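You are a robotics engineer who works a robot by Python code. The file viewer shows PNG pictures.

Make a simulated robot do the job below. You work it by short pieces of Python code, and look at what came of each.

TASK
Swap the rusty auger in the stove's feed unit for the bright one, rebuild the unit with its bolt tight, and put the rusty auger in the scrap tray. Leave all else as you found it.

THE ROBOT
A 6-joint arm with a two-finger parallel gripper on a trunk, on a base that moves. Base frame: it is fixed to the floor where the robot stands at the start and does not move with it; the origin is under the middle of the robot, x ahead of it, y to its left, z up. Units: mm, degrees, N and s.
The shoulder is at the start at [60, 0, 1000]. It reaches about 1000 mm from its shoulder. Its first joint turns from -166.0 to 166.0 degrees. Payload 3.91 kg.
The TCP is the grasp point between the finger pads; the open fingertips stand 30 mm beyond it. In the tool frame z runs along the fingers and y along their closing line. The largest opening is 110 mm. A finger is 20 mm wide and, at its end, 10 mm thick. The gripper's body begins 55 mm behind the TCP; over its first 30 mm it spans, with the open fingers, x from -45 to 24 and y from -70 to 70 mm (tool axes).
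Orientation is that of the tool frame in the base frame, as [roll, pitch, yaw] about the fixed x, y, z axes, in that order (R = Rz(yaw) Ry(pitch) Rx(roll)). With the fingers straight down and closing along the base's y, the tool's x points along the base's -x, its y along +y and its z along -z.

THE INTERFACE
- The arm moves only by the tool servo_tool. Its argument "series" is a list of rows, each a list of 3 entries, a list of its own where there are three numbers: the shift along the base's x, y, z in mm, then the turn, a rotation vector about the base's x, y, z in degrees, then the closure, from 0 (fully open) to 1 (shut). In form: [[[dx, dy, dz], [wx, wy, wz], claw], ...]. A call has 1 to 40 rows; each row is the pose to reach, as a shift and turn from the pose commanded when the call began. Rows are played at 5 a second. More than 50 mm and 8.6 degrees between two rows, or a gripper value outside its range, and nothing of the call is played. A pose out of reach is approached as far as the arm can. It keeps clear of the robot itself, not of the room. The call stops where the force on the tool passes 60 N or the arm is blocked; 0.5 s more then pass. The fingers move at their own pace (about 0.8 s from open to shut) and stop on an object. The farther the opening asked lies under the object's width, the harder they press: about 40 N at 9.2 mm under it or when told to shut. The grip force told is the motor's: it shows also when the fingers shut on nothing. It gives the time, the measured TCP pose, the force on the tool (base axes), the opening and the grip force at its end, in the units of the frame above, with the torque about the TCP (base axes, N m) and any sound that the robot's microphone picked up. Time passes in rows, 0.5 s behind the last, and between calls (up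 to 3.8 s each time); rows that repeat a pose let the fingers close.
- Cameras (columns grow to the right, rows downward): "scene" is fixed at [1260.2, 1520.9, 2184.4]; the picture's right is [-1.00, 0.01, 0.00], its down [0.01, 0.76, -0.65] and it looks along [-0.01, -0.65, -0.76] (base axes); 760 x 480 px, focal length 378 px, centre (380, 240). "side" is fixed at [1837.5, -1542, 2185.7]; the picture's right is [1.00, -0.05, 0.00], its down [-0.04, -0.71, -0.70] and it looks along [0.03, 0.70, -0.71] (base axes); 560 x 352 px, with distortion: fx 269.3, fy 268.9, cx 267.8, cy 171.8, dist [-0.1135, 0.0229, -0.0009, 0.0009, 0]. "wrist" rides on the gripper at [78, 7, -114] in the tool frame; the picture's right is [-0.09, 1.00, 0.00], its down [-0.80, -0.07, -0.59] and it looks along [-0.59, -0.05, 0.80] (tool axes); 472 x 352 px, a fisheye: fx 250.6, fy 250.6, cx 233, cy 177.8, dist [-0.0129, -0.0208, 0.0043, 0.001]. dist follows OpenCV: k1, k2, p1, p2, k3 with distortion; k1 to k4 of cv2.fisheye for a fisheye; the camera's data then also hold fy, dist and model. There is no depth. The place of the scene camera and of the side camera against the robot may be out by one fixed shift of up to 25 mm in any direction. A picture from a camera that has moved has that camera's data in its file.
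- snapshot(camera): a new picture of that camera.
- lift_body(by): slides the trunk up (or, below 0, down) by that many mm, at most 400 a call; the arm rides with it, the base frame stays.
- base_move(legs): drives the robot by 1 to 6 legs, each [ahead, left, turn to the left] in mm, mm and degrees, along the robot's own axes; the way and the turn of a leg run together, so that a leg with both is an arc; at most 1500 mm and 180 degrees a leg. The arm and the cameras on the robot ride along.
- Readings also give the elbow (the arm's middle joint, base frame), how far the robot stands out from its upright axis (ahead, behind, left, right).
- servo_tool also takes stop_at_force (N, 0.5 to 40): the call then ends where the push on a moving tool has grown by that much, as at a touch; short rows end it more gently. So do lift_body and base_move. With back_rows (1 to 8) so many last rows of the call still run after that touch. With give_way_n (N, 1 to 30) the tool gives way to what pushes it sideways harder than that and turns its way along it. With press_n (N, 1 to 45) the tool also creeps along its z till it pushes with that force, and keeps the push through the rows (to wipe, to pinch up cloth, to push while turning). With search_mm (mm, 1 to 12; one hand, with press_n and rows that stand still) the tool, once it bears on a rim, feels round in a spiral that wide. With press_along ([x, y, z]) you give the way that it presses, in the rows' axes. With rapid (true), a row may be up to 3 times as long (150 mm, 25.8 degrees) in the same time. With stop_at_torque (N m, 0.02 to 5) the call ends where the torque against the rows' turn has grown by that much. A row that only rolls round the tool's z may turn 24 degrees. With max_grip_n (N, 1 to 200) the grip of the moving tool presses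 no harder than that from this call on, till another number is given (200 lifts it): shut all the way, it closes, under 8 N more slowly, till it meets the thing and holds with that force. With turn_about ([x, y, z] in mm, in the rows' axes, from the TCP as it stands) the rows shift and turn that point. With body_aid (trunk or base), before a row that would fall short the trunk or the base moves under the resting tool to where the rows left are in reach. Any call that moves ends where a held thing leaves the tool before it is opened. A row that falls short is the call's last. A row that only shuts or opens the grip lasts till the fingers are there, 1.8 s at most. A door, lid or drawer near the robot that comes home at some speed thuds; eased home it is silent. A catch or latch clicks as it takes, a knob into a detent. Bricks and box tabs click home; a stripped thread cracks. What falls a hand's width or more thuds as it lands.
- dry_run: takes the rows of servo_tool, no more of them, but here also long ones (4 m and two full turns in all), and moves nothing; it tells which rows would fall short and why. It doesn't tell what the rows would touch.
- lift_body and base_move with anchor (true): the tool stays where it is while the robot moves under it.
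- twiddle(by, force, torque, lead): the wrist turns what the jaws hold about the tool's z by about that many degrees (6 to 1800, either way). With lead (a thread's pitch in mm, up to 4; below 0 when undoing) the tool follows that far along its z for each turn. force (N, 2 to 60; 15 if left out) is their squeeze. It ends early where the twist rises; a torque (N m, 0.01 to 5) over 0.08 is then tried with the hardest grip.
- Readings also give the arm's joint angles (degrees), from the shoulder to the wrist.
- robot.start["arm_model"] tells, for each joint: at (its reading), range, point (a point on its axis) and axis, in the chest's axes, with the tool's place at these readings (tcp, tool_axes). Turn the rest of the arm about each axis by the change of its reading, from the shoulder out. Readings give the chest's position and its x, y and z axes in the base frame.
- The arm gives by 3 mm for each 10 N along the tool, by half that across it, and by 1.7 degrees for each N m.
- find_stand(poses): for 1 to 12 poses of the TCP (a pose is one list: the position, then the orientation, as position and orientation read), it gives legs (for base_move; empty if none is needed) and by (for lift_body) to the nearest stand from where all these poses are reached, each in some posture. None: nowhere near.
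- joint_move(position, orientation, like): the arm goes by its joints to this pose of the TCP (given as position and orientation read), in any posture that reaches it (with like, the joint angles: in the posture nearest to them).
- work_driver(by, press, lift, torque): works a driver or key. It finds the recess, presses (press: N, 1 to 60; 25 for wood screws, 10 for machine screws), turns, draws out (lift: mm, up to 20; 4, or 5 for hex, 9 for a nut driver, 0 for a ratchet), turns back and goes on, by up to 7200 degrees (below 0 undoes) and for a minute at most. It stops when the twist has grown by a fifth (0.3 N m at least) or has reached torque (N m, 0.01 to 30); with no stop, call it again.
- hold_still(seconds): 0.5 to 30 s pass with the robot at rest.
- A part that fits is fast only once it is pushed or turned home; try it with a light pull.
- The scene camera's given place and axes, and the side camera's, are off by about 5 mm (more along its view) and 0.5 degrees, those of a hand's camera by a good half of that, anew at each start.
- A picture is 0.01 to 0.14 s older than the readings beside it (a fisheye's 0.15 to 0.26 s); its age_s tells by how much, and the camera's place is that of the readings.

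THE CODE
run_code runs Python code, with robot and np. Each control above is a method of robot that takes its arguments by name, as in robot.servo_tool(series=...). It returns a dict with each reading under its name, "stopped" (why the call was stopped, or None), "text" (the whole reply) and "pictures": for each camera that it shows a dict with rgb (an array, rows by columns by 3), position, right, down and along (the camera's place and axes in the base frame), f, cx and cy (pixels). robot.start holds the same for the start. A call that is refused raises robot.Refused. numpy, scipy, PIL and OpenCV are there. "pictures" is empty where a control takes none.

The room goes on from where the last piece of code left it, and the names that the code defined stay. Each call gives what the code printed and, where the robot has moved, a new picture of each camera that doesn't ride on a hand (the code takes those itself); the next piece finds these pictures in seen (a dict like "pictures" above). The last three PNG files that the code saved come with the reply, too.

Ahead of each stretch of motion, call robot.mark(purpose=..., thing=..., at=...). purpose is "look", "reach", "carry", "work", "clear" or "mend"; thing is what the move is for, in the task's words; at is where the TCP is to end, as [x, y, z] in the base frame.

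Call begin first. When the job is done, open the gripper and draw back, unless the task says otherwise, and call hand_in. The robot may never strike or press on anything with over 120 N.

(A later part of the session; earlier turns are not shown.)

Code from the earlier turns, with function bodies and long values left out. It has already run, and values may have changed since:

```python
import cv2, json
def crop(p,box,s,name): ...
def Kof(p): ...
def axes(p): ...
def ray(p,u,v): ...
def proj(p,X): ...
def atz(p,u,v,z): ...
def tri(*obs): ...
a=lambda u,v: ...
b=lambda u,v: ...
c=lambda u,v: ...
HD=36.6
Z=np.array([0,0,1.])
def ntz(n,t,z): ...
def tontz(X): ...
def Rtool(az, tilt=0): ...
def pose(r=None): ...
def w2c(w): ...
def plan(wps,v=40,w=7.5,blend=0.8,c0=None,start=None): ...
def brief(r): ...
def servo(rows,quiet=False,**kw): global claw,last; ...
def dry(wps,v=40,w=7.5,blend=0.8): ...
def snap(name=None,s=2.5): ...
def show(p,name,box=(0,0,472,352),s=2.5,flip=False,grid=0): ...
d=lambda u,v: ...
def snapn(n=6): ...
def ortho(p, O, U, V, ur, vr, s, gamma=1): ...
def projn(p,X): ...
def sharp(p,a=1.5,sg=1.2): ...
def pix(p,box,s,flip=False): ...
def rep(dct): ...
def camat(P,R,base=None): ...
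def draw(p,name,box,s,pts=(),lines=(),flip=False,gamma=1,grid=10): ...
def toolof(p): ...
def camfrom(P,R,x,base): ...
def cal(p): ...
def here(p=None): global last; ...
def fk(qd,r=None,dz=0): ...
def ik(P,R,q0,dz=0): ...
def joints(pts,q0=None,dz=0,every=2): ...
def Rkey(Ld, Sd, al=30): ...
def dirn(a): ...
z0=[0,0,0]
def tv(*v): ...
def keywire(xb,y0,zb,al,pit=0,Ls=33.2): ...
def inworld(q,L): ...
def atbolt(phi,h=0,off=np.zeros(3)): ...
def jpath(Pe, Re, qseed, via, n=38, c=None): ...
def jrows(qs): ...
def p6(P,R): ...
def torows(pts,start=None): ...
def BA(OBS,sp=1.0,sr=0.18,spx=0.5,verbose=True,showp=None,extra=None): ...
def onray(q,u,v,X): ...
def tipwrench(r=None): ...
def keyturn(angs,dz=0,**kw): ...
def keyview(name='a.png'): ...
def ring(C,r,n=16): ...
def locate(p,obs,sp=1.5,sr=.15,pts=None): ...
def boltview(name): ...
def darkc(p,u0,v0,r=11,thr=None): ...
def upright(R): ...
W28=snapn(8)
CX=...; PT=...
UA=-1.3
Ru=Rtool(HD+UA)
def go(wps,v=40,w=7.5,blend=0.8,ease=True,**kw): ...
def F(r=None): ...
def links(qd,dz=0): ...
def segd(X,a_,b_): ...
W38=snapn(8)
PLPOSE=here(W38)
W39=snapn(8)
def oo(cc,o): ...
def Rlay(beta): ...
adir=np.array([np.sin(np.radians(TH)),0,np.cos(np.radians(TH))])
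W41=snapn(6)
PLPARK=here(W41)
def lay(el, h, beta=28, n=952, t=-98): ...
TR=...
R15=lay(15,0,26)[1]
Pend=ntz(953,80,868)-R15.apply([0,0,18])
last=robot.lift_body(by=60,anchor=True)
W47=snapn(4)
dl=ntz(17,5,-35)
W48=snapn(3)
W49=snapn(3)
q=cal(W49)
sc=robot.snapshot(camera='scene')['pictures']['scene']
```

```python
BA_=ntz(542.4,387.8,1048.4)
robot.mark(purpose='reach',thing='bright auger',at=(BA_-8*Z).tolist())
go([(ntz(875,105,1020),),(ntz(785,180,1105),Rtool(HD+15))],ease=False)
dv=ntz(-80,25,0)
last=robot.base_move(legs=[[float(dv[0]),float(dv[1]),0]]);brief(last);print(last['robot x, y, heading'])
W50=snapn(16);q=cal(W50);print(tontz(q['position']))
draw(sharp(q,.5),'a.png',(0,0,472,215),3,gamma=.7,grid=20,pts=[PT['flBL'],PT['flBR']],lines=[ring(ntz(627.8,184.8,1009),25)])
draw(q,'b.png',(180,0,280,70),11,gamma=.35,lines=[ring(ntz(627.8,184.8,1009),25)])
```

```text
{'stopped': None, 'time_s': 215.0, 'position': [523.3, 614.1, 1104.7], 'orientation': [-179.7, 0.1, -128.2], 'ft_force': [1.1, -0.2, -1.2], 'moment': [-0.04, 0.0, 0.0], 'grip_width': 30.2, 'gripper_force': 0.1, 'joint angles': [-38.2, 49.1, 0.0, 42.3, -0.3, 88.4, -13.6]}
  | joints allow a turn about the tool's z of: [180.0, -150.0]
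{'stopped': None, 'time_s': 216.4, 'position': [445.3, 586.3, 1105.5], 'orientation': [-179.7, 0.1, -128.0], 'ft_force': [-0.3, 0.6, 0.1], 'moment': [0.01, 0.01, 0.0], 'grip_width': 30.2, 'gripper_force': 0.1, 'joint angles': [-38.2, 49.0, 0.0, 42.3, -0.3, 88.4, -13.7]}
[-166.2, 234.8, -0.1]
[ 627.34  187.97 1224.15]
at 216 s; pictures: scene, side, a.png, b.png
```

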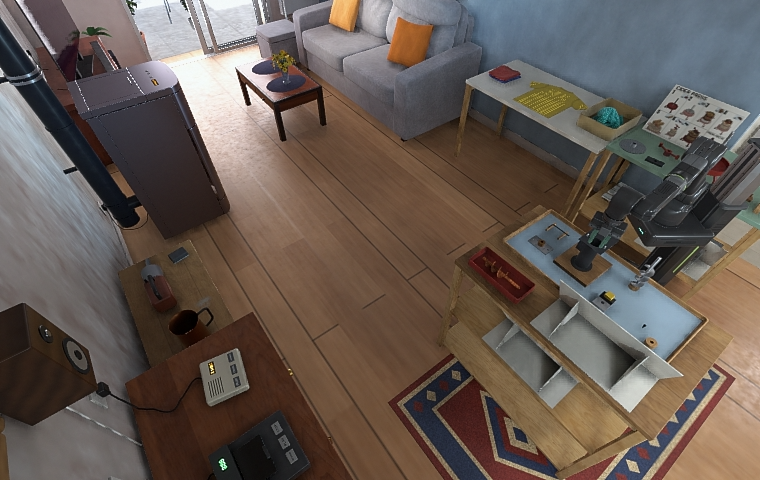

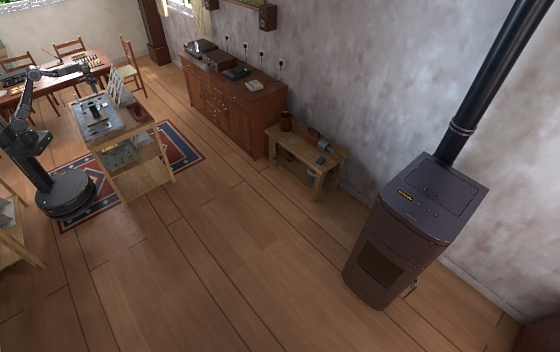

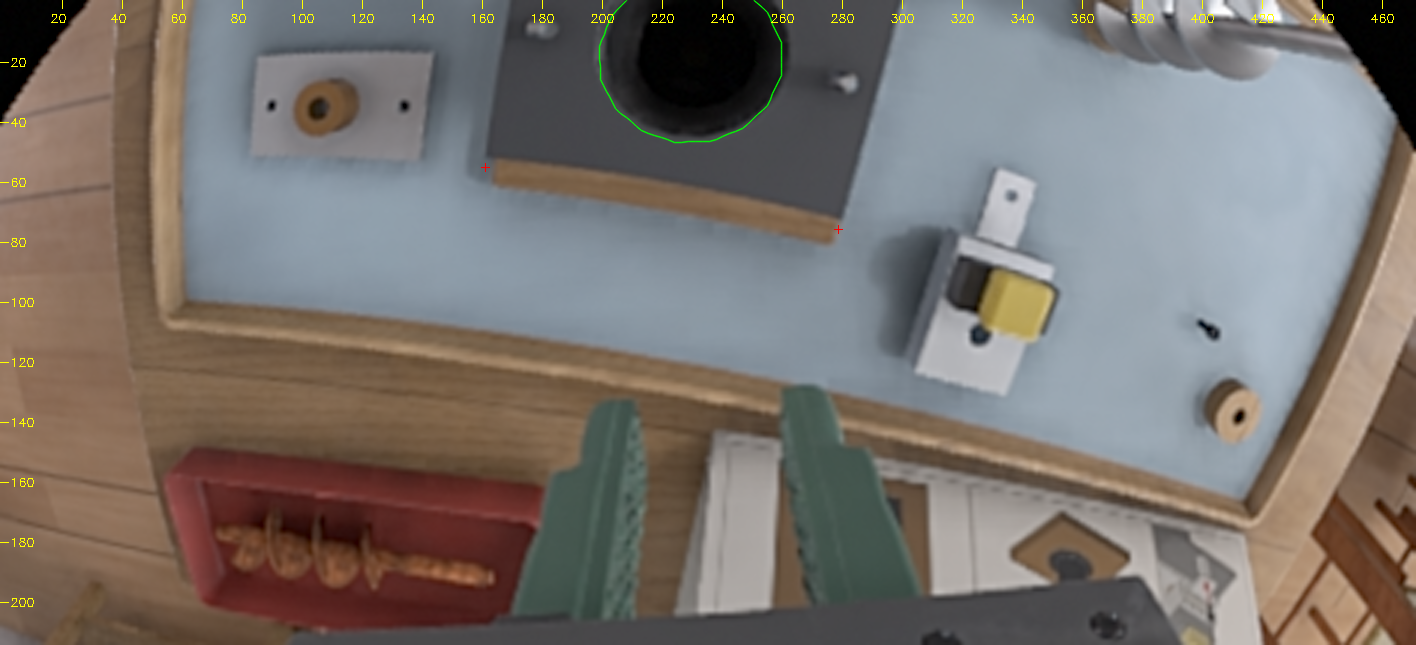

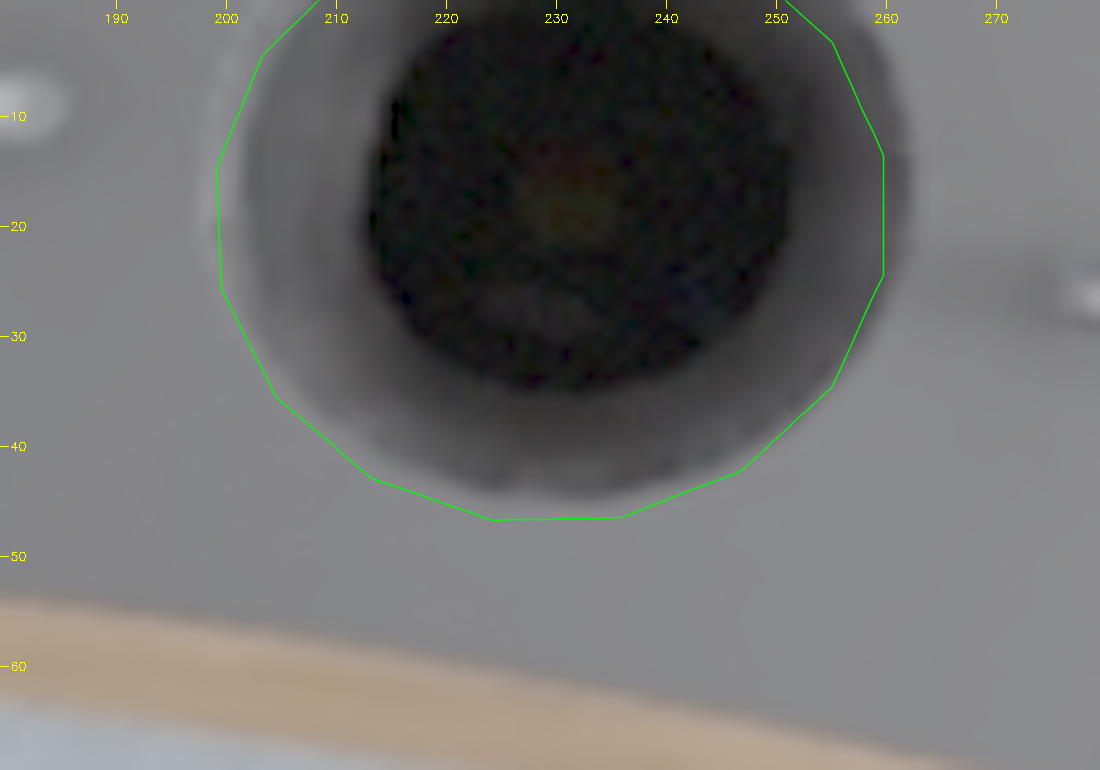

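```python
go([(BA_+55*Z+ntz(15,-15,0),Ru,w2c(28)),(BA_+30*Z,None,None,25)])
W51=snapn(8);q=cal(W51);print(tontz(q['P']))
draw(sharp(q,.6),'a.png',(170,40,300,180),7,gamma=.8,lines=[[BA_,BA_-190*Z],ring(BA_-187*Z,20),ring(BA_,4)])
```

```text
{'stopped': None, 'time_s': 219.2, 'position': [205.4, 634.4, 1079.6], 'orientation': [-179.8, 0.1, -144.6], 'ft_force': [0.2, -0.3, -0.1], 'moment': [-0.02, -0.02, -0.01], 'grip_width': 27.8, 'gripper_force': 0.0, 'joint angles': [-59.3, 30.8, 0.0, 77.5, -0.3, 71.6, 24.1]}
  | joints allow a turn about the tool's z of: [140.0, -190.0]
[ 543.64  387.   1078.95]
at 219 s; pictures: scene, side, a.png
```

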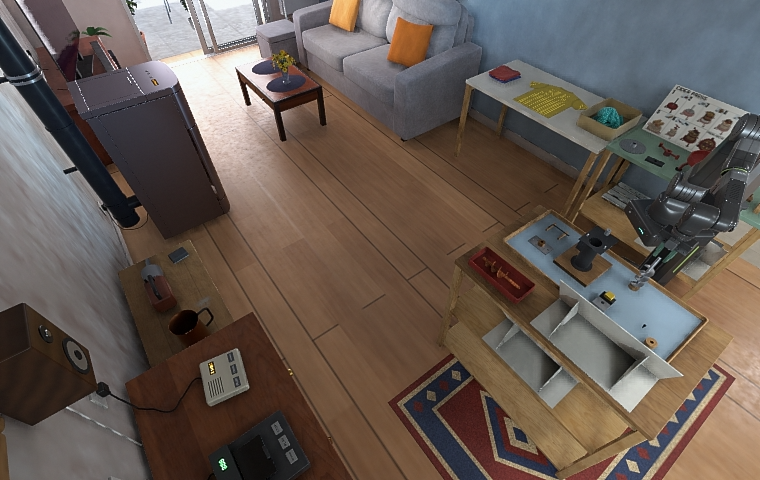

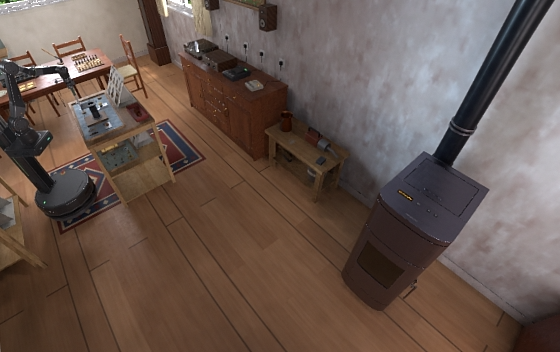

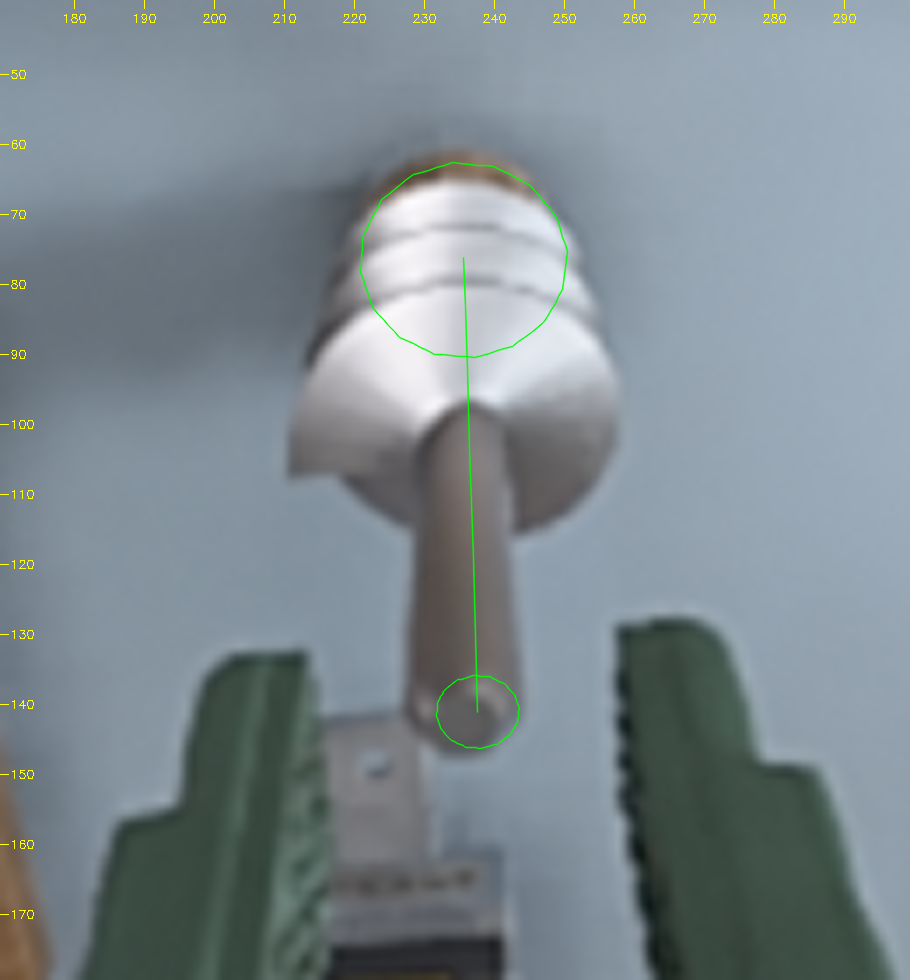

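```python
P,R=here(W51);up_=upright(R).round(2).tolist()
servo([[[0,0,z],up_,w2c(w_)] for z,w_ in((-14,26),(-30,22),(-38,20),(-39,20))]+[[[0,0,-39],up_,1]]*3,turn_about=[0,0,-15]);F()
W52=snapn(6)
robot.mark(purpose='carry',thing='bright auger',at=ntz(627.5,185,1062).tolist())
servo([[[0,0,z],z0,1] for z in(3,8,13,18,23)],stop_at_force=15);F()
ZTOP=1040+(1009-846)+32
go([(ntz(548,375,ZTOP-20),),(ntz(570,325,ZTOP+5),),(ntz(626,185.5,ZTOP+5),),(ntz(626,185.5,ZTOP-22),None,None,20)],v=42);F()
W53=snapn(8);q=cal(W53);print(tontz(q['P']),q['R'].as_euler('xyz',degrees=True))
def axisl(q,z1,z2): return [q['P']+q['R'].apply([0,0,z]) for z in(z1,z2)]
draw(sharp(q,.6),'a.png',(170,10,300,205),5.5,gamma=.7,lines=[axisl(q,-8,194),ring(q['P']+q['R'].apply([0,0,170]),22)],pts=[PT[n] for n in('flFL','flFR','flBL','flBR')])
q=cal(W52);draw(sharp(q,.6),'c.png',(170,10,300,205),5.5,gamma=.7,lines=[axisl(q,-8,194),ring(q['P']+q['R'].apply([0,0,170]),22)])
sc=robot.snapshot(camera='scene')['pictures']['scene'];crop(sc,(550,160,680,290),7,'b.png')
```

```text
{'stopped': None, 'time_s': 221.2, 'position': [204.4, 635.1, 1039.1], 'orientation': [179.8, -0.2, -144.7], 'ft_force': [0.3, -0.3, 0.2], 'mean force': [-0.07, -0.16, -0.17], 'moment': [-0.01, 0.02, 0.01], 'grip_width': 11.7, 'gripper_force': 39.8, 'joint angles': [-59.1, 33.4, 0.0, 80.6, 0.4, 66.1, 23.6]}
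  | mean force: [-0.07, -0.16, -0.17] | joints allow a turn about the tool's z of: [140.0, -190.0]
  F ntz [-0.15 -0.09 -0.17] M ntz [0.   0.02 0.01] P ntz [ 542.76  388.   1039.1 ]
{'stopped': None, 'time_s': 222.6, 'position': [204.5, 635.6, 1061.8], 'orientation': [179.7, -0.2, -144.7], 'ft_force': [0.1, 0.8, -2.4], 'moment': [0.0, 0.03, -0.03], 'grip_width': 11.7, 'gripper_force': 39.2, 'joint angles': [-59.0, 31.9, 0.0, 78.8, 0.4, 69.4, 23.6]}
  | joints allow a turn about the tool's z of: [140.0, -190.0]
  F ntz [ 0.56  0.58 -2.4 ] M ntz [ 0.02  0.02 -0.03] P ntz [ 543.14  388.34 1061.8 ]
{'stopped': None, 'time_s': 226.0, 'position': [392.0, 521.2, 1212.2], 'orientation': [179.7, -0.2, -144.7], 'ft_force': [-0.1, 0.8, -3.3], 'moment': [-0.05, 0.01, -0.02], 'grip_width': 11.7, 'gripper_force': 39.7, 'joint angles': [-36.2, 35.6, 0.0, 48.1, 0.3, 96.5, 0.9]}
  | joints allow a turn about the tool's z of: [170.0, -170.0]
  F ntz [ 0.4  0.7 -3.3] M ntz [-0.03  0.04 -0.02] P ntz [ 625.46  184.71 1212.2 ]
[ 626.13  185.39 1211.7 ] [ 179.82   -0.28 -144.68]
at 226 s; pictures: scene, side, a.png, c.png, b.png
```

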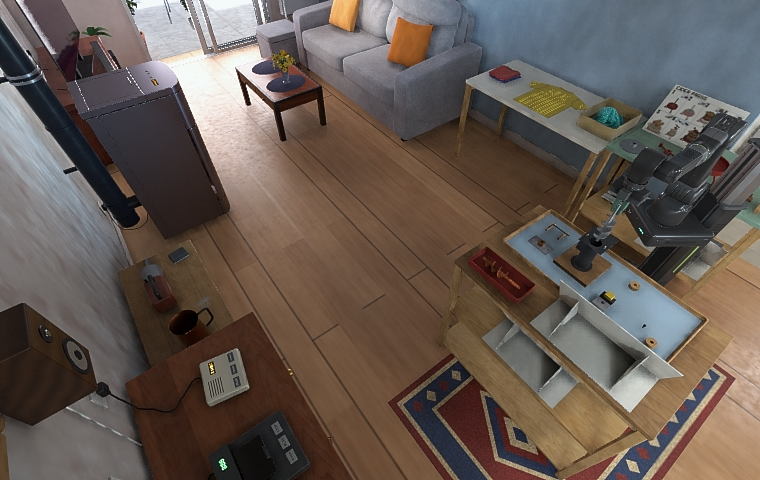

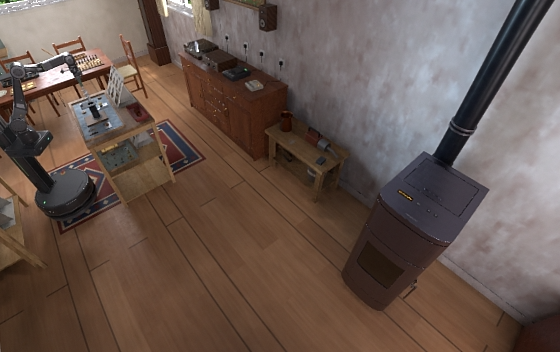

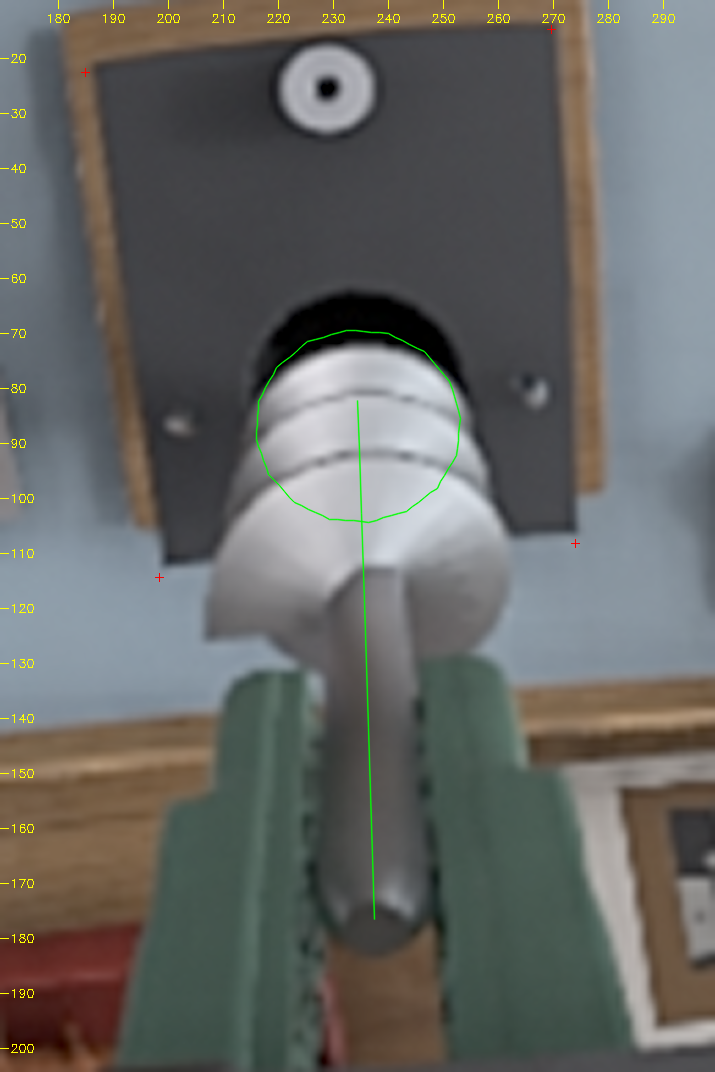

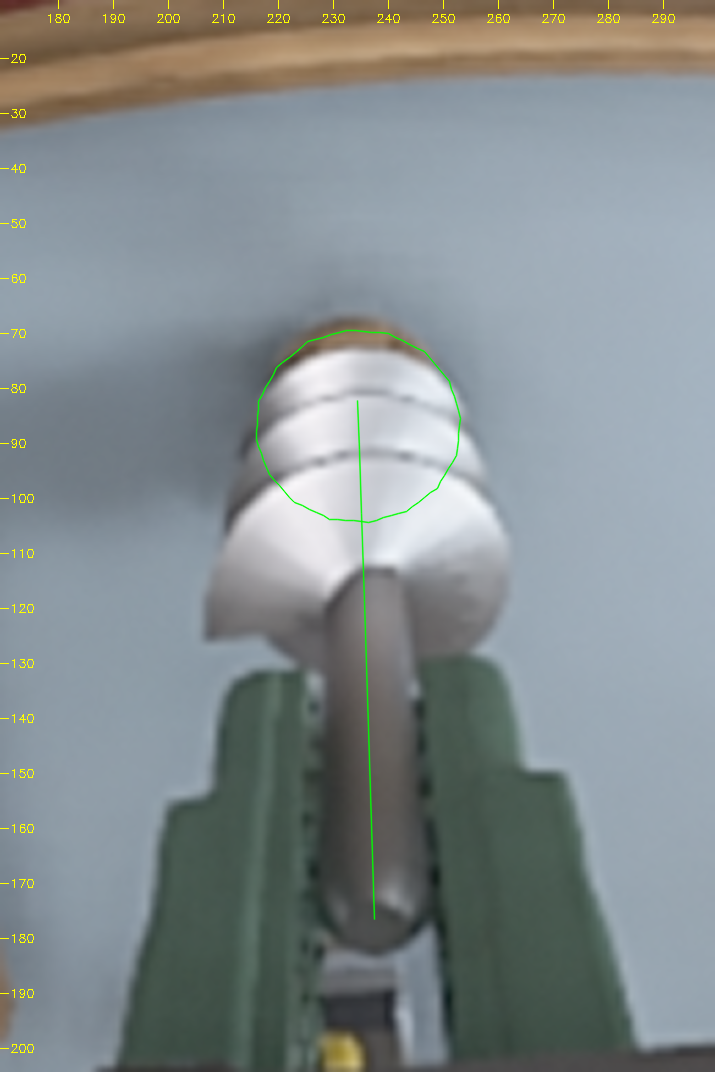

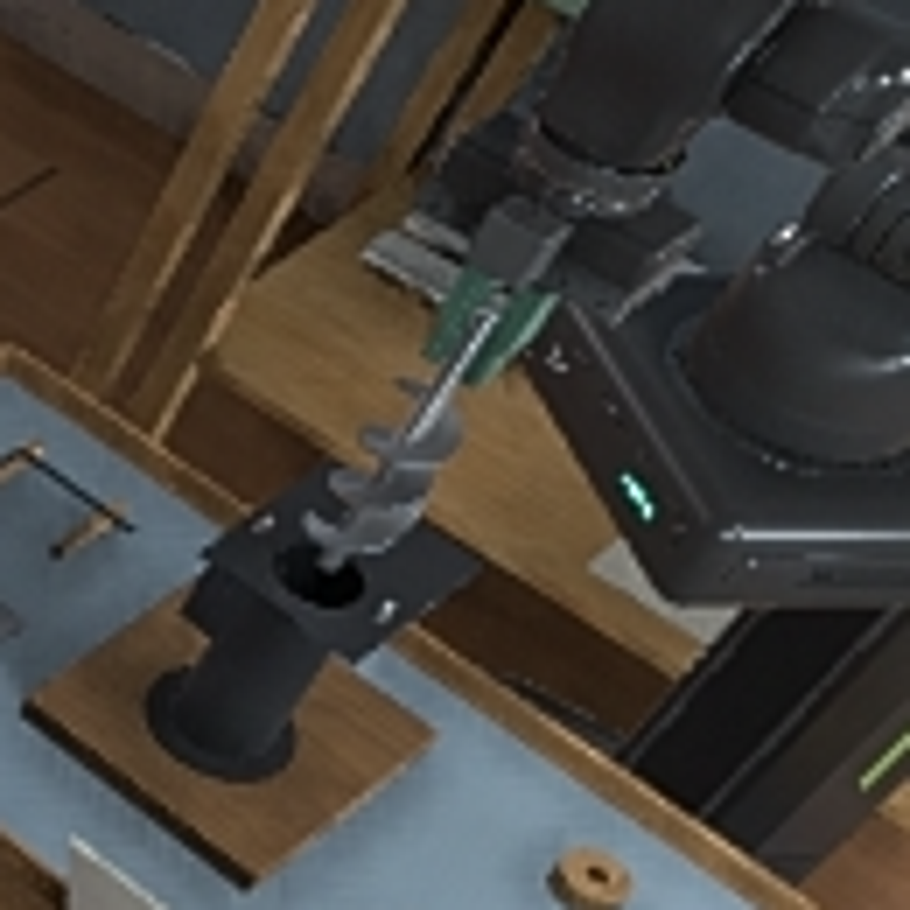

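```python
e53=pix(W53,(170,10,300,205),5.5)
PT['post']=ntz(552.9,186.4,1035.3)
q2=cal(W52);fe=atz(q2,233.6,67.0,845.5);print('stand front',tontz(fe))
q51=cal(W51);print(tontz(atz(q51,234.6,60.9,845.5)))
q28=cal(W28);print('spare stand: front',tontz(atz(q28,238,97.6,845.5)),'centre',tontz(atz(q28,238.6,128,859.6)),np.linalg.norm((atz(q28,238,97.6,845.5)-atz(q28,238.6,128,859.6))[:2]))
foot=q2['R'].inv().apply(fe+20*dirn(UA)-q2['P']);top=q2['R'].inv().apply(atz(q2,238,178.3,1048)-q2['P']);print(foot,top)
q=locate(W53,[('flFL',e53(555,25)),('flFR',e53(92,65)),('flBR',e53(163,566)),('flBL',e53(577,531)),('post',e53(327,88))],sp=2.5)
print(tontz(q['P']),'foot',tontz(q['P']+q['R'].apply(foot)),'top',tontz(q['P']+q['R'].apply(top)),'mouth front',tontz(atz(q,234.6,62.3,1009)))
```

```text
stand front [521.57 389.24 845.5 ]
[522.65 388.52 845.5 ]
spare stand: front [721.68 551.69 845.5 ] centre [736.93 564.97 859.6 ] 20.219532302471297
[  0.05   0.75 194.48] [-1.15  0.2  -8.03]
loc [ 1.58 -1.18  2.58] [ 0.01 -0.02  0.03] res [-0.2 -0.4 -0.1 -0.2  0.2  0.   0.1  0.4 -0.   0.2]
[ 627.7   184.21 1214.27] foot [ 626.79  185.56 1019.8 ] top [ 628.89  184.36 1222.29] mouth front [ 602.66  187.81 1009.  ]
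at 226 s; pictures: none, as the robot has not moved
```

```python
fw=q['P']+q['R'].apply(foot);tw=q['P']+q['R'].apply(top);ax=(fw-tw)/np.linalg.norm(fw-tw)
rv=(.8*np.degrees(np.cross(ax,-Z))).round(2).tolist();dl=ntz(627.8,185,0)-fw;dx,dy=float(dl[0]),float(dl[1])
servo([[[dx,dy,z],rv,1] for z in(-4,-14,-28,-46,-66,-86,-104,-118,-126)],turn_about=(fw-q['P']).round(1).tolist());F()
servo([[[0,0,float(z)],z0,1] for z in np.arange(-3,-33.1,-2)],stop_at_force=6);F()
W54=snapn(8);q=cal(W54);print(tontz(q['P']),'top',tontz(q['P']+q['R'].apply(top)))
draw(sharp(q,.6),'a.png',(130,0,340,205),5,gamma=.7,pts=[PT[n] for n in('flFL','flFR','flBL','flBR','post')])
```

```text
{'stopped': None, 'time_s': 228.3, 'position': [393.0, 523.0, 1086.9], 'orientation': [-179.9, 0.1, -144.7], 'ft_force': [0.1, 0.5, -3.4], 'moment': [0.01, 0.0, 0.0], 'grip_width': 11.7, 'gripper_force': 39.9, 'joint angles': [-36.3, 38.8, 0.0, 63.1, 0.0, 77.9, 1.0]}
  | joints allow a turn about the tool's z of: [170.0, -170.0]
  F ntz [ 0.38  0.34 -3.4 ] M ntz [ 0.01 -0.01  0.  ] P ntz [ 627.33  185.56 1086.9 ]
{'stopped': "stopped in row 16: the force on the tool changed by as much as was asked; the commanded pose now lies on the row's line, as far along as the tool got", 'time_s': 232.1, 'position': [392.2, 522.5, 1059.0], 'orientation': [-179.9, 0.1, -144.7], 'ft_force': [0.3, -0.2, 0.0], 'moment': [0.01, -0.02, -0.01], 'grip_width': 11.7, 'gripper_force': 39.7, 'joint angles': [-36.3, 40.2, 0.0, 65.5, 0.0, 74.1, 1.0]}
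  | joints allow a turn about the tool's z of: [170.0, -170.0] | stopped in row 16: the force on the tool changed by as much as was asked; the commanded pose now lies on the row's line, as far along as the tool got
  F ntz [ 0.12 -0.34  0.  ] M ntz [-0.   -0.02 -0.01] P ntz [ 626.39  185.63 1059.  ]
[ 626.64  185.57 1058.46] top [ 627.77  185.74 1066.49]
at 232 s; pictures: scene, side, a.png
```

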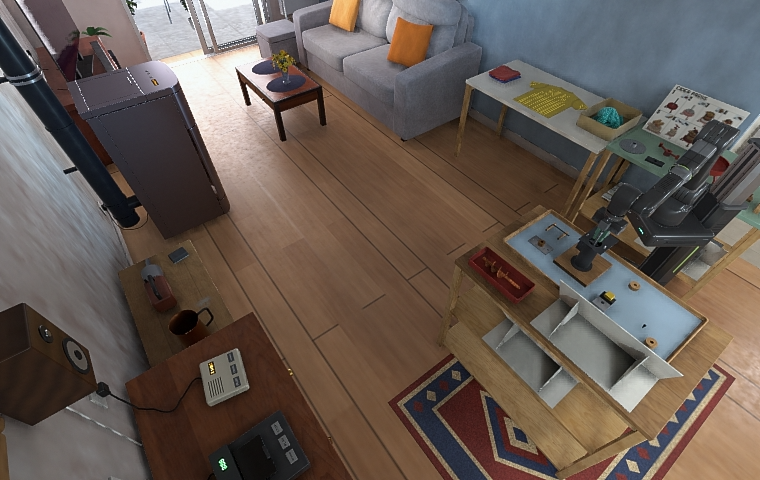

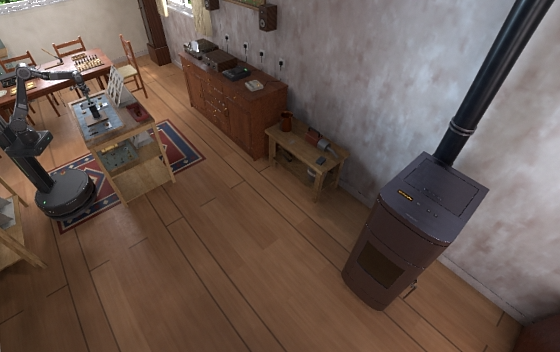

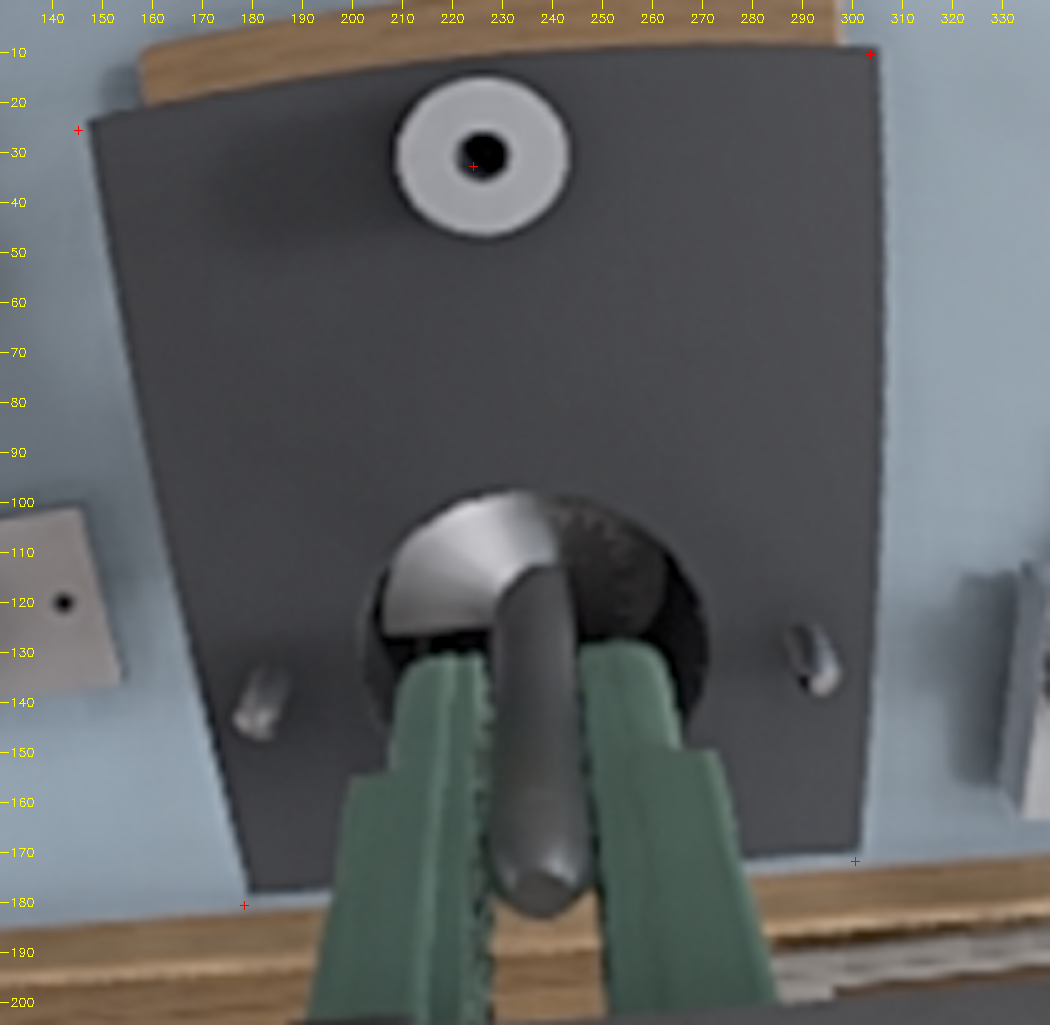

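```python
robot.mark(purpose='clear',thing='bright auger',at=(pose()[0]+60*Z).tolist())
servo([[z0,z0,w2c(22)],[z0,z0,w2c(26)]],quiet=True);F()
W55=snapn(6);draw(sharp(cal(W55),.6),'b.png',(170,80,310,205),6,gamma=.7)
OFF=ntz(-.5,1.1,0);P,R=pose()
robot.mark(purpose='reach',thing="feed unit's bearing plate",at=(PLPARK[0]+OFF).tolist())
go([(P+62*Z,None,w2c(36),35),(ntz(650,60,1110),PLPARK[1],w2c(46)),(PLPARK[0]+OFF+100*Z,),(PLPARK[0]+OFF+8*Z,None,w2c(44),30)],v=45)
W56=snapn(6);q=cal(W56);print(tontz(q['P']),tontz(PLPARK[0]))
draw(sharp(q,.6),'a.png',(130,60,340,205),5,gamma=.7)
draw(sharp(cal(W41),.6),'c.png',(130,60,340,205),5,gamma=.7)
```

```text
F ntz [-0.06  0.13 -0.57] M ntz [0.02 0.01 0.  ] P ntz [ 624.95  185.21 1058.  ]
{'stopped': None, 'time_s': 236.6, 'position': [529.1, 399.9, 891.9], 'orientation': [-179.8, -0.3, -145.0], 'ft_force': [-0.3, 0.3, 0.0], 'moment': [-0.02, 0.0, 0.01], 'grip_width': 43.5, 'gripper_force': 0.1, 'joint angles': [-20.3, 61.2, 0.0, 54.8, -0.1, 64.1, -14.6]}
  | joints allow a turn about the tool's z of: [180.0, -150.0]
[664.23   5.67 891.63] [664.45   4.44 883.71]
at 237 s; pictures: scene, side, b.png, a.png, c.png
```

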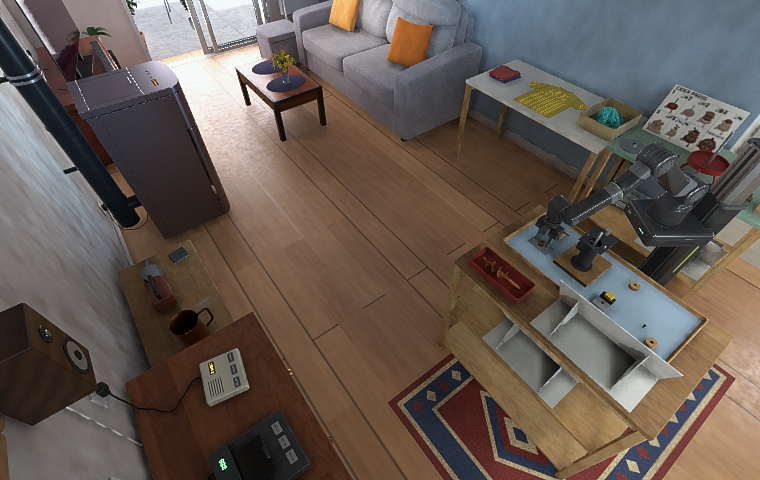

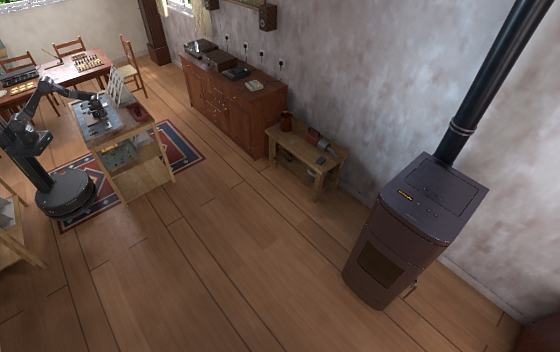

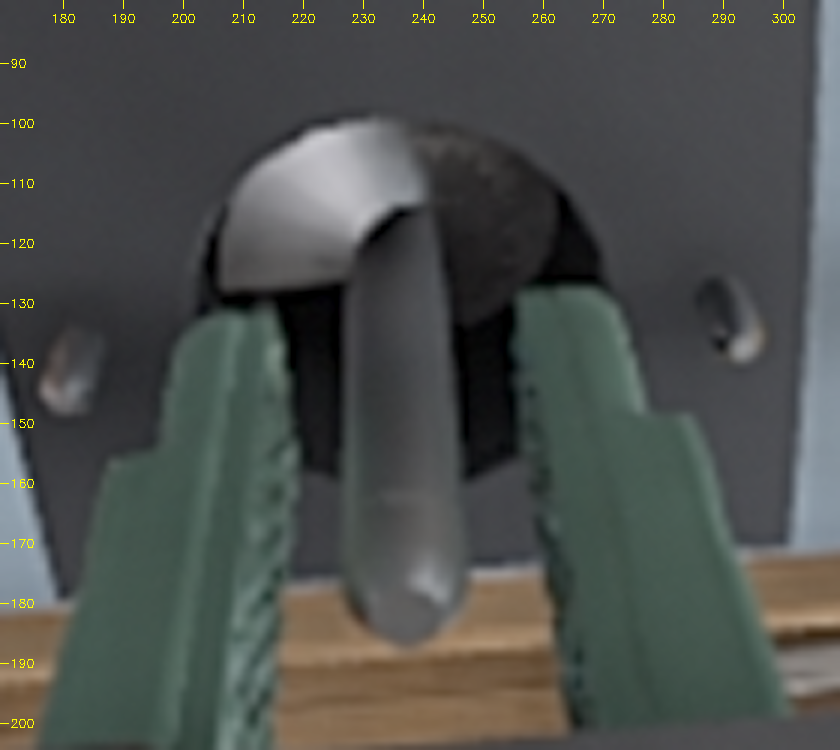

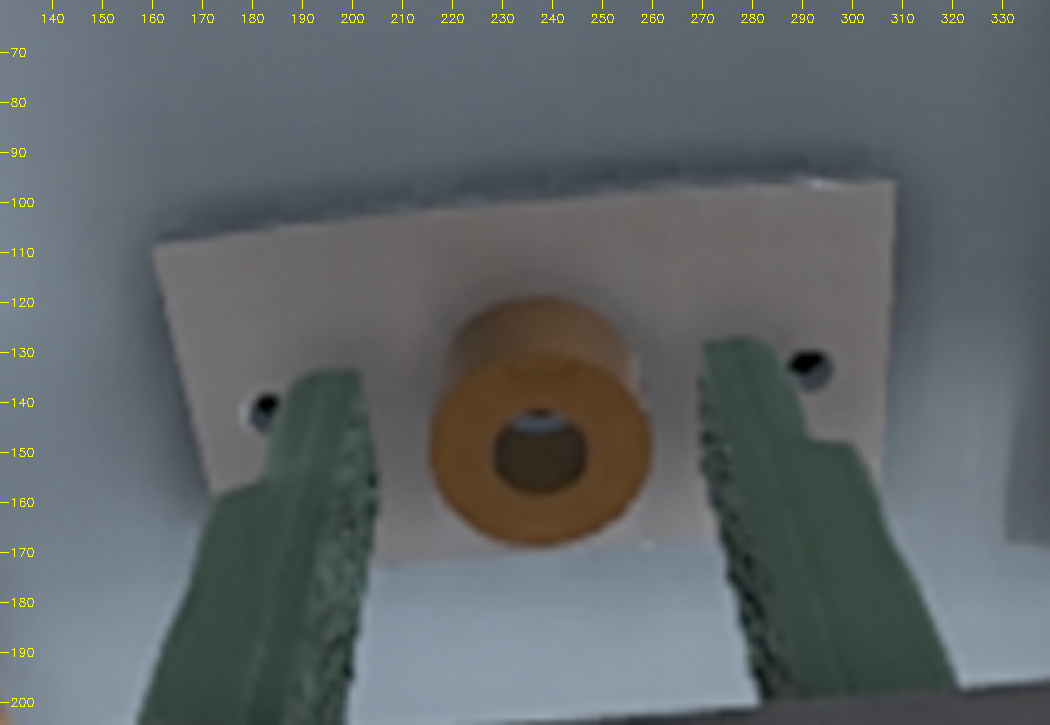

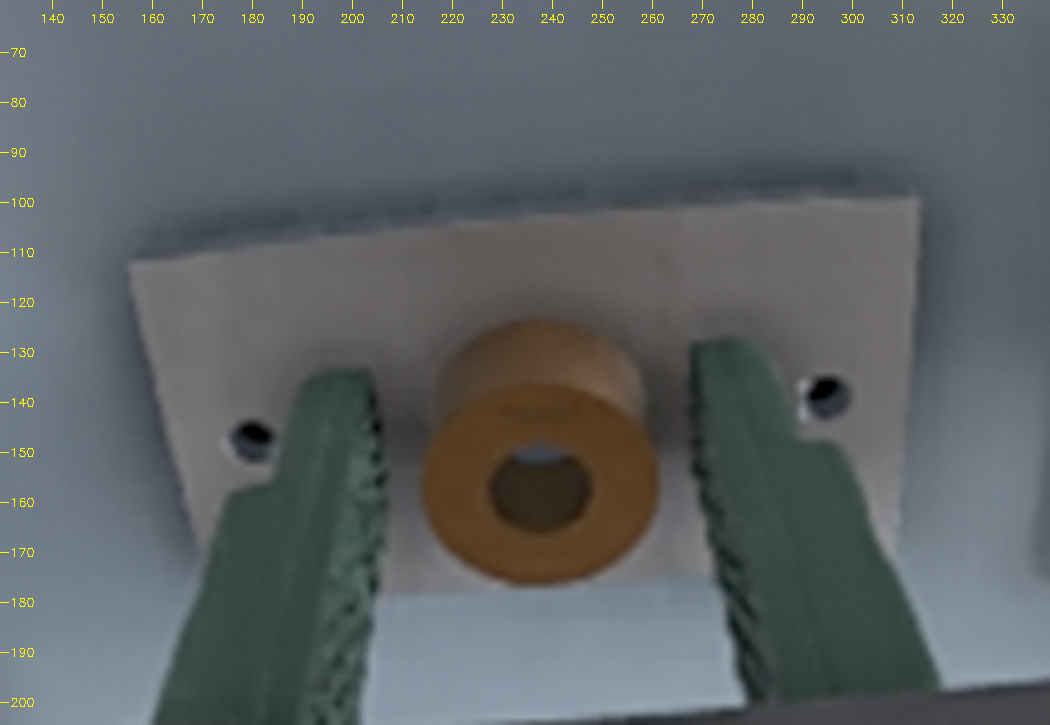

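```python
def track(ref,cur,uv,guess=None,r=7,s=1.0,sr=6):
    # subpixel match of a patch of ref (scaled by s) in cur
    k=8;g0=ref['f32'].mean(2);g1=cur['f32'].mean(2);guess=uv if guess is None else guess
    def patch(g,c_,r_,sc):
        a_=np.arange(-r_*k,r_*k+1)/k/sc;X,Y=np.meshgrid(c_[0]+a_,c_[1]+a_);return cv2.remap(g,X.astype(np.float32),Y.astype(np.float32),cv2.INTER_CUBIC,borderMode=cv2.BORDER_REPLICATE)
    m=cv2.matchTemplate(patch(g1,guess,r+sr,1),patch(g0,uv,r,s),cv2.TM_CCOEFF_NORMED);_,mx,_,loc=cv2.minMaxLoc(m)
    return np.array(guess)+np.array(loc)/k-sr,mx
def autoloc(refcam,cur,Xs,sp=2.5,r=7,minsc=.85):
    ref=refcam['raw'];c0=cal(cur);obs=[]
    for X in Xs:
        X=PT[X] if isinstance(X,str) else X
        s=np.linalg.norm(X-refcam['position'])/np.linalg.norm(X-c0['position'])
        uv,sc=track(ref,cur,proj(refcam,X),proj(c0,X),r=r,s=s)
        if sc>minsc: obs.append((X,uv))
        else: print('weak',tontz(X),sc)
    return locate(cur,obs,sp=sp)
e54=pix(W54,(130,0,340,205),5)
C54=locate(W54,[('flFL',e54(879,47)),('flFR',e54(87,121)),('flBR',e54(250,895)),('flBL',e54(860,850)),('post',e54(483,156))],sp=2.5)
C55=autoloc(C54,W55,['flFL','flFR','flBR','flBL','post'])
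for cc,uv in((C54,(238,178.3)),(C55,(237.2,182.7))): print([tontz(atz(cc,*uv,z)) for z in(1067,1068,1069)])
P,R=pose()
servo([[[0,0,-6],z0,w2c(38)],[[0,0,-8],z0,w2c(38)]]+[[[0,0,-8],z0,1]]*3);F()
W57=snapn(4);P,R=pose()
robot.mark(purpose='carry',thing="feed unit's bearing plate",at=(PLPOSE[0]+OFF).tolist())
tg=PLPOSE[0]+OFF+ntz(1,0,0)
go([(P+20*Z,None,None,15),(ntz(662,10,1030),),(ntz(652,50,1128),PLPOSE[1]),(tg+84*Z,),(tg+67*Z,None,None,15)],v=40);F()
W58=snapn(8);C58=autoloc(C54,W58,['flFL','flFR','post']);C38=autoloc(C54,W38,['flFL','flFR','post']);C39=autoloc(C54,W39,['flFL','flFR','post'])
for cc in(C38,C39,C58):print(tontz(cc['P']),cc['R'].as_euler('xyz',degrees=True))
print('in hand',[ (track(W39,W58,uv,r=6)[0]-uv).round(2) for uv in((180.4,147),(294.3,138),(237.3,160),(237,135.5))])
draw(sharp(C58,.6),'a.png',(130,0,340,205),5,gamma=.7)
```

```text
loc [ 1.   -1.2   1.03] [ 0.03 -0.05  0.02] res [-0.4 -0.   0.1 -0.2  0.1  0.1  0.1  0.3  0.1 -0.1]
loc [1.67 0.75 0.84] [ 0.05 -0.06  0.05] res [-0.3 -0.   0.2 -0.1  0.3  0.3 -0.   0.2 -0.1 -0.2]
[array([ 629.15,  184.52, 1067.  ]), array([ 628.4 ,  184.57, 1068.  ]), array([ 627.66,  184.62, 1069.  ])]
[array([ 631.14,  184.13, 1067.  ]), array([ 630.36,  184.19, 1068.  ]), array([ 629.57,  184.25, 1069.  ])]
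{'stopped': None, 'time_s': 238.1, 'position': [529.1, 400.8, 883.6], 'orientation': [-179.8, -0.4, -145.0], 'ft_force': [-0.8, 0.4, 0.0], 'mean force': [-0.23, -0.77, 0.56], 'moment': [-0.17, -0.01, -0.01], 'grip_width': 29.5, 'gripper_force': 39.8, 'joint angles': [-20.3, 61.8, 0.0, 54.9, -0.2, 63.4, -14.6]}
  | mean force: [-0.23, -0.77, 0.56] | joints allow a turn about the tool's z of: [180.0, -150.0]
  F ntz [-0.64 -0.48  0.56] M ntz [-0.14  0.09 -0.01] P ntz [663.74   6.31 883.6 ]
{'stopped': None, 'time_s': 241.5, 'position': [391.9, 522.8, 1115.7], 'orientation': [-180.0, 0.2, -145.1], 'ft_force': [0.4, -0.1, -3.1], 'moment': [0.02, 0.03, -0.02], 'grip_width': 29.5, 'gripper_force': 40.1, 'joint angles': [-36.4, 37.4, 0.0, 60.7, 0.0, 81.5, 1.6]}
  | joints allow a turn about the tool's z of: [170.0, -170.0]
  F ntz [ 0.26 -0.32 -3.1 ] M ntz [ 0.03  0.01 -0.02] P ntz [ 626.33  186.05 1115.7 ]
loc [ 1.68  0.91 -7.82] [0.22 0.02 0.32] res [ 0.8 -1.5  2.2  2.5 -2.1 -0.9]
loc [ 2.18 -0.51  1.14] [ 0.   -0.01 -0.04] res [ 0.1  0.3 -0.1 -0.1 -0.  -0.1]
loc [ 2.99  1.14 -8.26] [0.19 0.   0.25] res [ 0.5 -1.3  2.   2.  -1.8 -0.6]
[ 627.13  184.52 1048.94] [ 179.99   -0.06 -144.78]
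[ 628.74  186.05 1117.77] [ 179.91    0.05 -144.49]
[ 628.6   186.78 1107.36] [ 179.85    0.32 -144.82]
in hand [array([1.  , 2.38]), array([-0.25,  2.38]), array([1.38, 2.25]), array([-0.88,  2.25])]
at 242 s; pictures: scene, side, a.png
```

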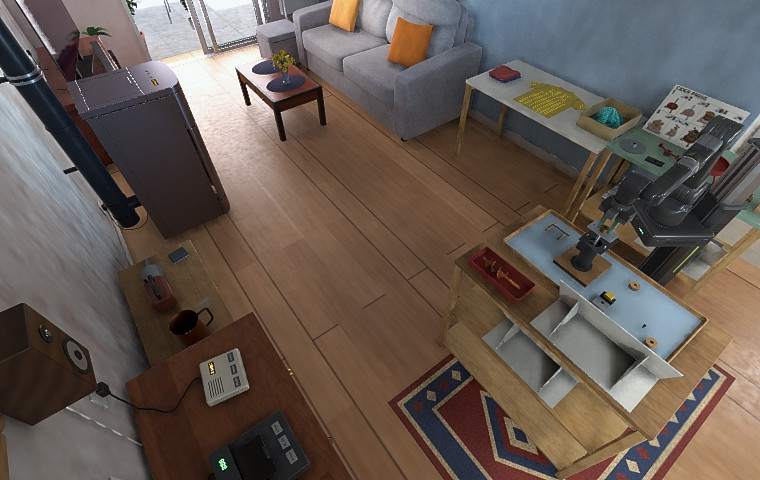

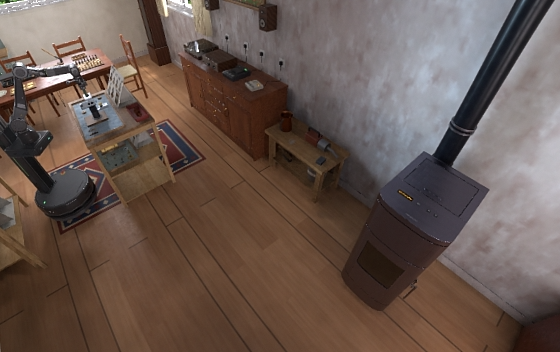

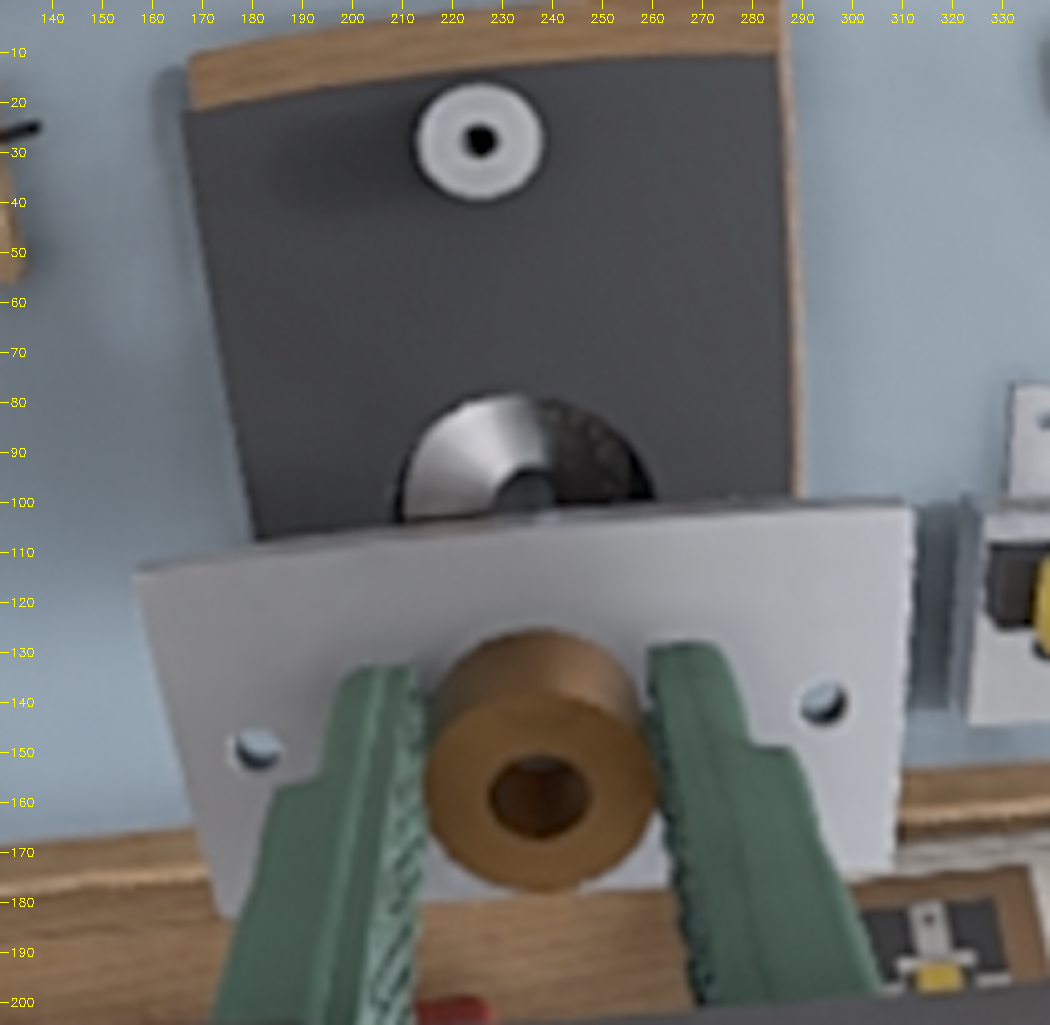

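```python
def postloc(p):
    u,v=proj(cal(p),PT['post']).round().astype(int)
    for _ in range(3):
        cdot=darkc(p,u,v,7);u,v=int(round(cdot[0])),int(round(cdot[1]))
    P,R=toolof(p);q=camfrom(P+Z,R,CX,p);off=PT['post']-atz(q,cdot[0],cdot[1],PT['post'][2]);print('off',tontz(off),cdot)
    return camfrom(P+Z+off,R,CX,p)
C38,C39,C58=postloc(W38),postloc(W39),postloc(W58)
def intool(q,uv,z):
    o,d_=ray(q,*uv);o=q['R'].inv().apply(o-q['P']);d_=q['R'].inv().apply(d_);return o+d_*(z-o[2])/d_[2]
for cc,sh in((C38,np.zeros(2)),(C39,np.zeros(2)),(C58,np.array([.35,2.35]))):
    hs=[intool(cc,np.array(uv)+sh,33.3) for uv in((180.0,146.9),(294.3,138))];bz=intool(cc,np.array((237.4,156.3))+sh,13.6)
    print(tontz(cc['P']),cc['R'].as_euler('xyz',degrees=True),[tontz(cc['P']+cc['R'].apply(h)) for h in hs+[(hs[0]+hs[1])/2,bz]])
```

```text
off [ 2.1  -0.45  0.  ] [225.14  32.78  90.86]
off [ 2.22 -0.03  0.  ] [227.34  27.04  34.07]
off [ 0.58 -0.43  0.  ] [225.61  27.73  36.62]
[ 627.06  184.58 1048.81] [ 179.99   -0.07 -144.74] [array([ 626.77,  144.76, 1015.5 ]), array([ 628.49,  224.91, 1015.51]), array([ 627.63,  184.83, 1015.5 ]), array([ 627.28,  184.9 , 1035.21])]
[ 627.97  184.87 1127.03] [-179.93   -0.06 -144.74] [array([ 627.69,  145.  , 1093.78]), array([ 629.42,  225.15, 1093.68]), array([ 628.55,  185.07, 1093.73]), array([ 628.2 ,  185.18, 1113.43])]
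[ 627.5   185.44 1116.18] [-179.96    0.2  -145.13] [array([ 629.  ,  145.41, 1082.92]), array([ 631.25,  225.99, 1082.86]), array([ 630.13,  185.7 , 1082.89]), array([ 629.52,  185.79, 1102.59])]
at 242 s; pictures: none, as the robot has not moved
```

```python
def rw(n,t,z,yaw=0,c=1): return [ntz(n,t,z).round(2).tolist(),[0,0,yaw],c]
servo([rw(-.3,-1.4,z,.35) for z in(-3,-7,-11,-15,-20)]+[rw(-1.4,-1.1,-25,.35)]+[rw(-2.4,-.9,z,.35) for z in(-30,-35,-40,-45,-49,-52,-55,-58,-61,-64,-66,-68,-70,-72)],stop_at_force=7);F()
W59=snapn(8);C59=postloc(W59);print(tontz(C59['P']))
draw(sharp(C59,.6),'a.png',(130,0,340,205),5,gamma=.7,pts=[PT[n] for n in('plFL','plFR','plBL','plBR')])
```

```text
{'stopped': "stopped in row 20: the force on the tool changed by as much as was asked; the commanded pose now lies on the row's line, as far along as the tool got", 'time_s': 246.1, 'position': [389.9, 521.1, 1050.3], 'orientation': [180.0, 0.1, -144.5], 'ft_force': [0.0, 0.3, -3.2], 'moment': [-0.04, 0.02, 0.0], 'grip_width': 29.5, 'gripper_force': 40.0, 'joint angles': [-36.3, 40.4, 0.0, 66.8, 0.0, 72.6, 0.9]}
  | joints allow a turn about the tool's z of: [170.0, -170.0] | stopped in row 20: the force on the tool changed by as much as was asked; the commanded pose now lies on the row's line, as far along as the tool got
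  F ntz [ 0.18  0.24 -3.2 ] M ntz [-0.02  0.04  0.  ] P ntz [ 623.71  185.88 1050.3 ]
off [ 0.79 -0.78  0.  ] [226.63  36.05  92.2 ]
[ 625.04  184.32 1051.06]
at 246 s; pictures: scene, side, a.png
```

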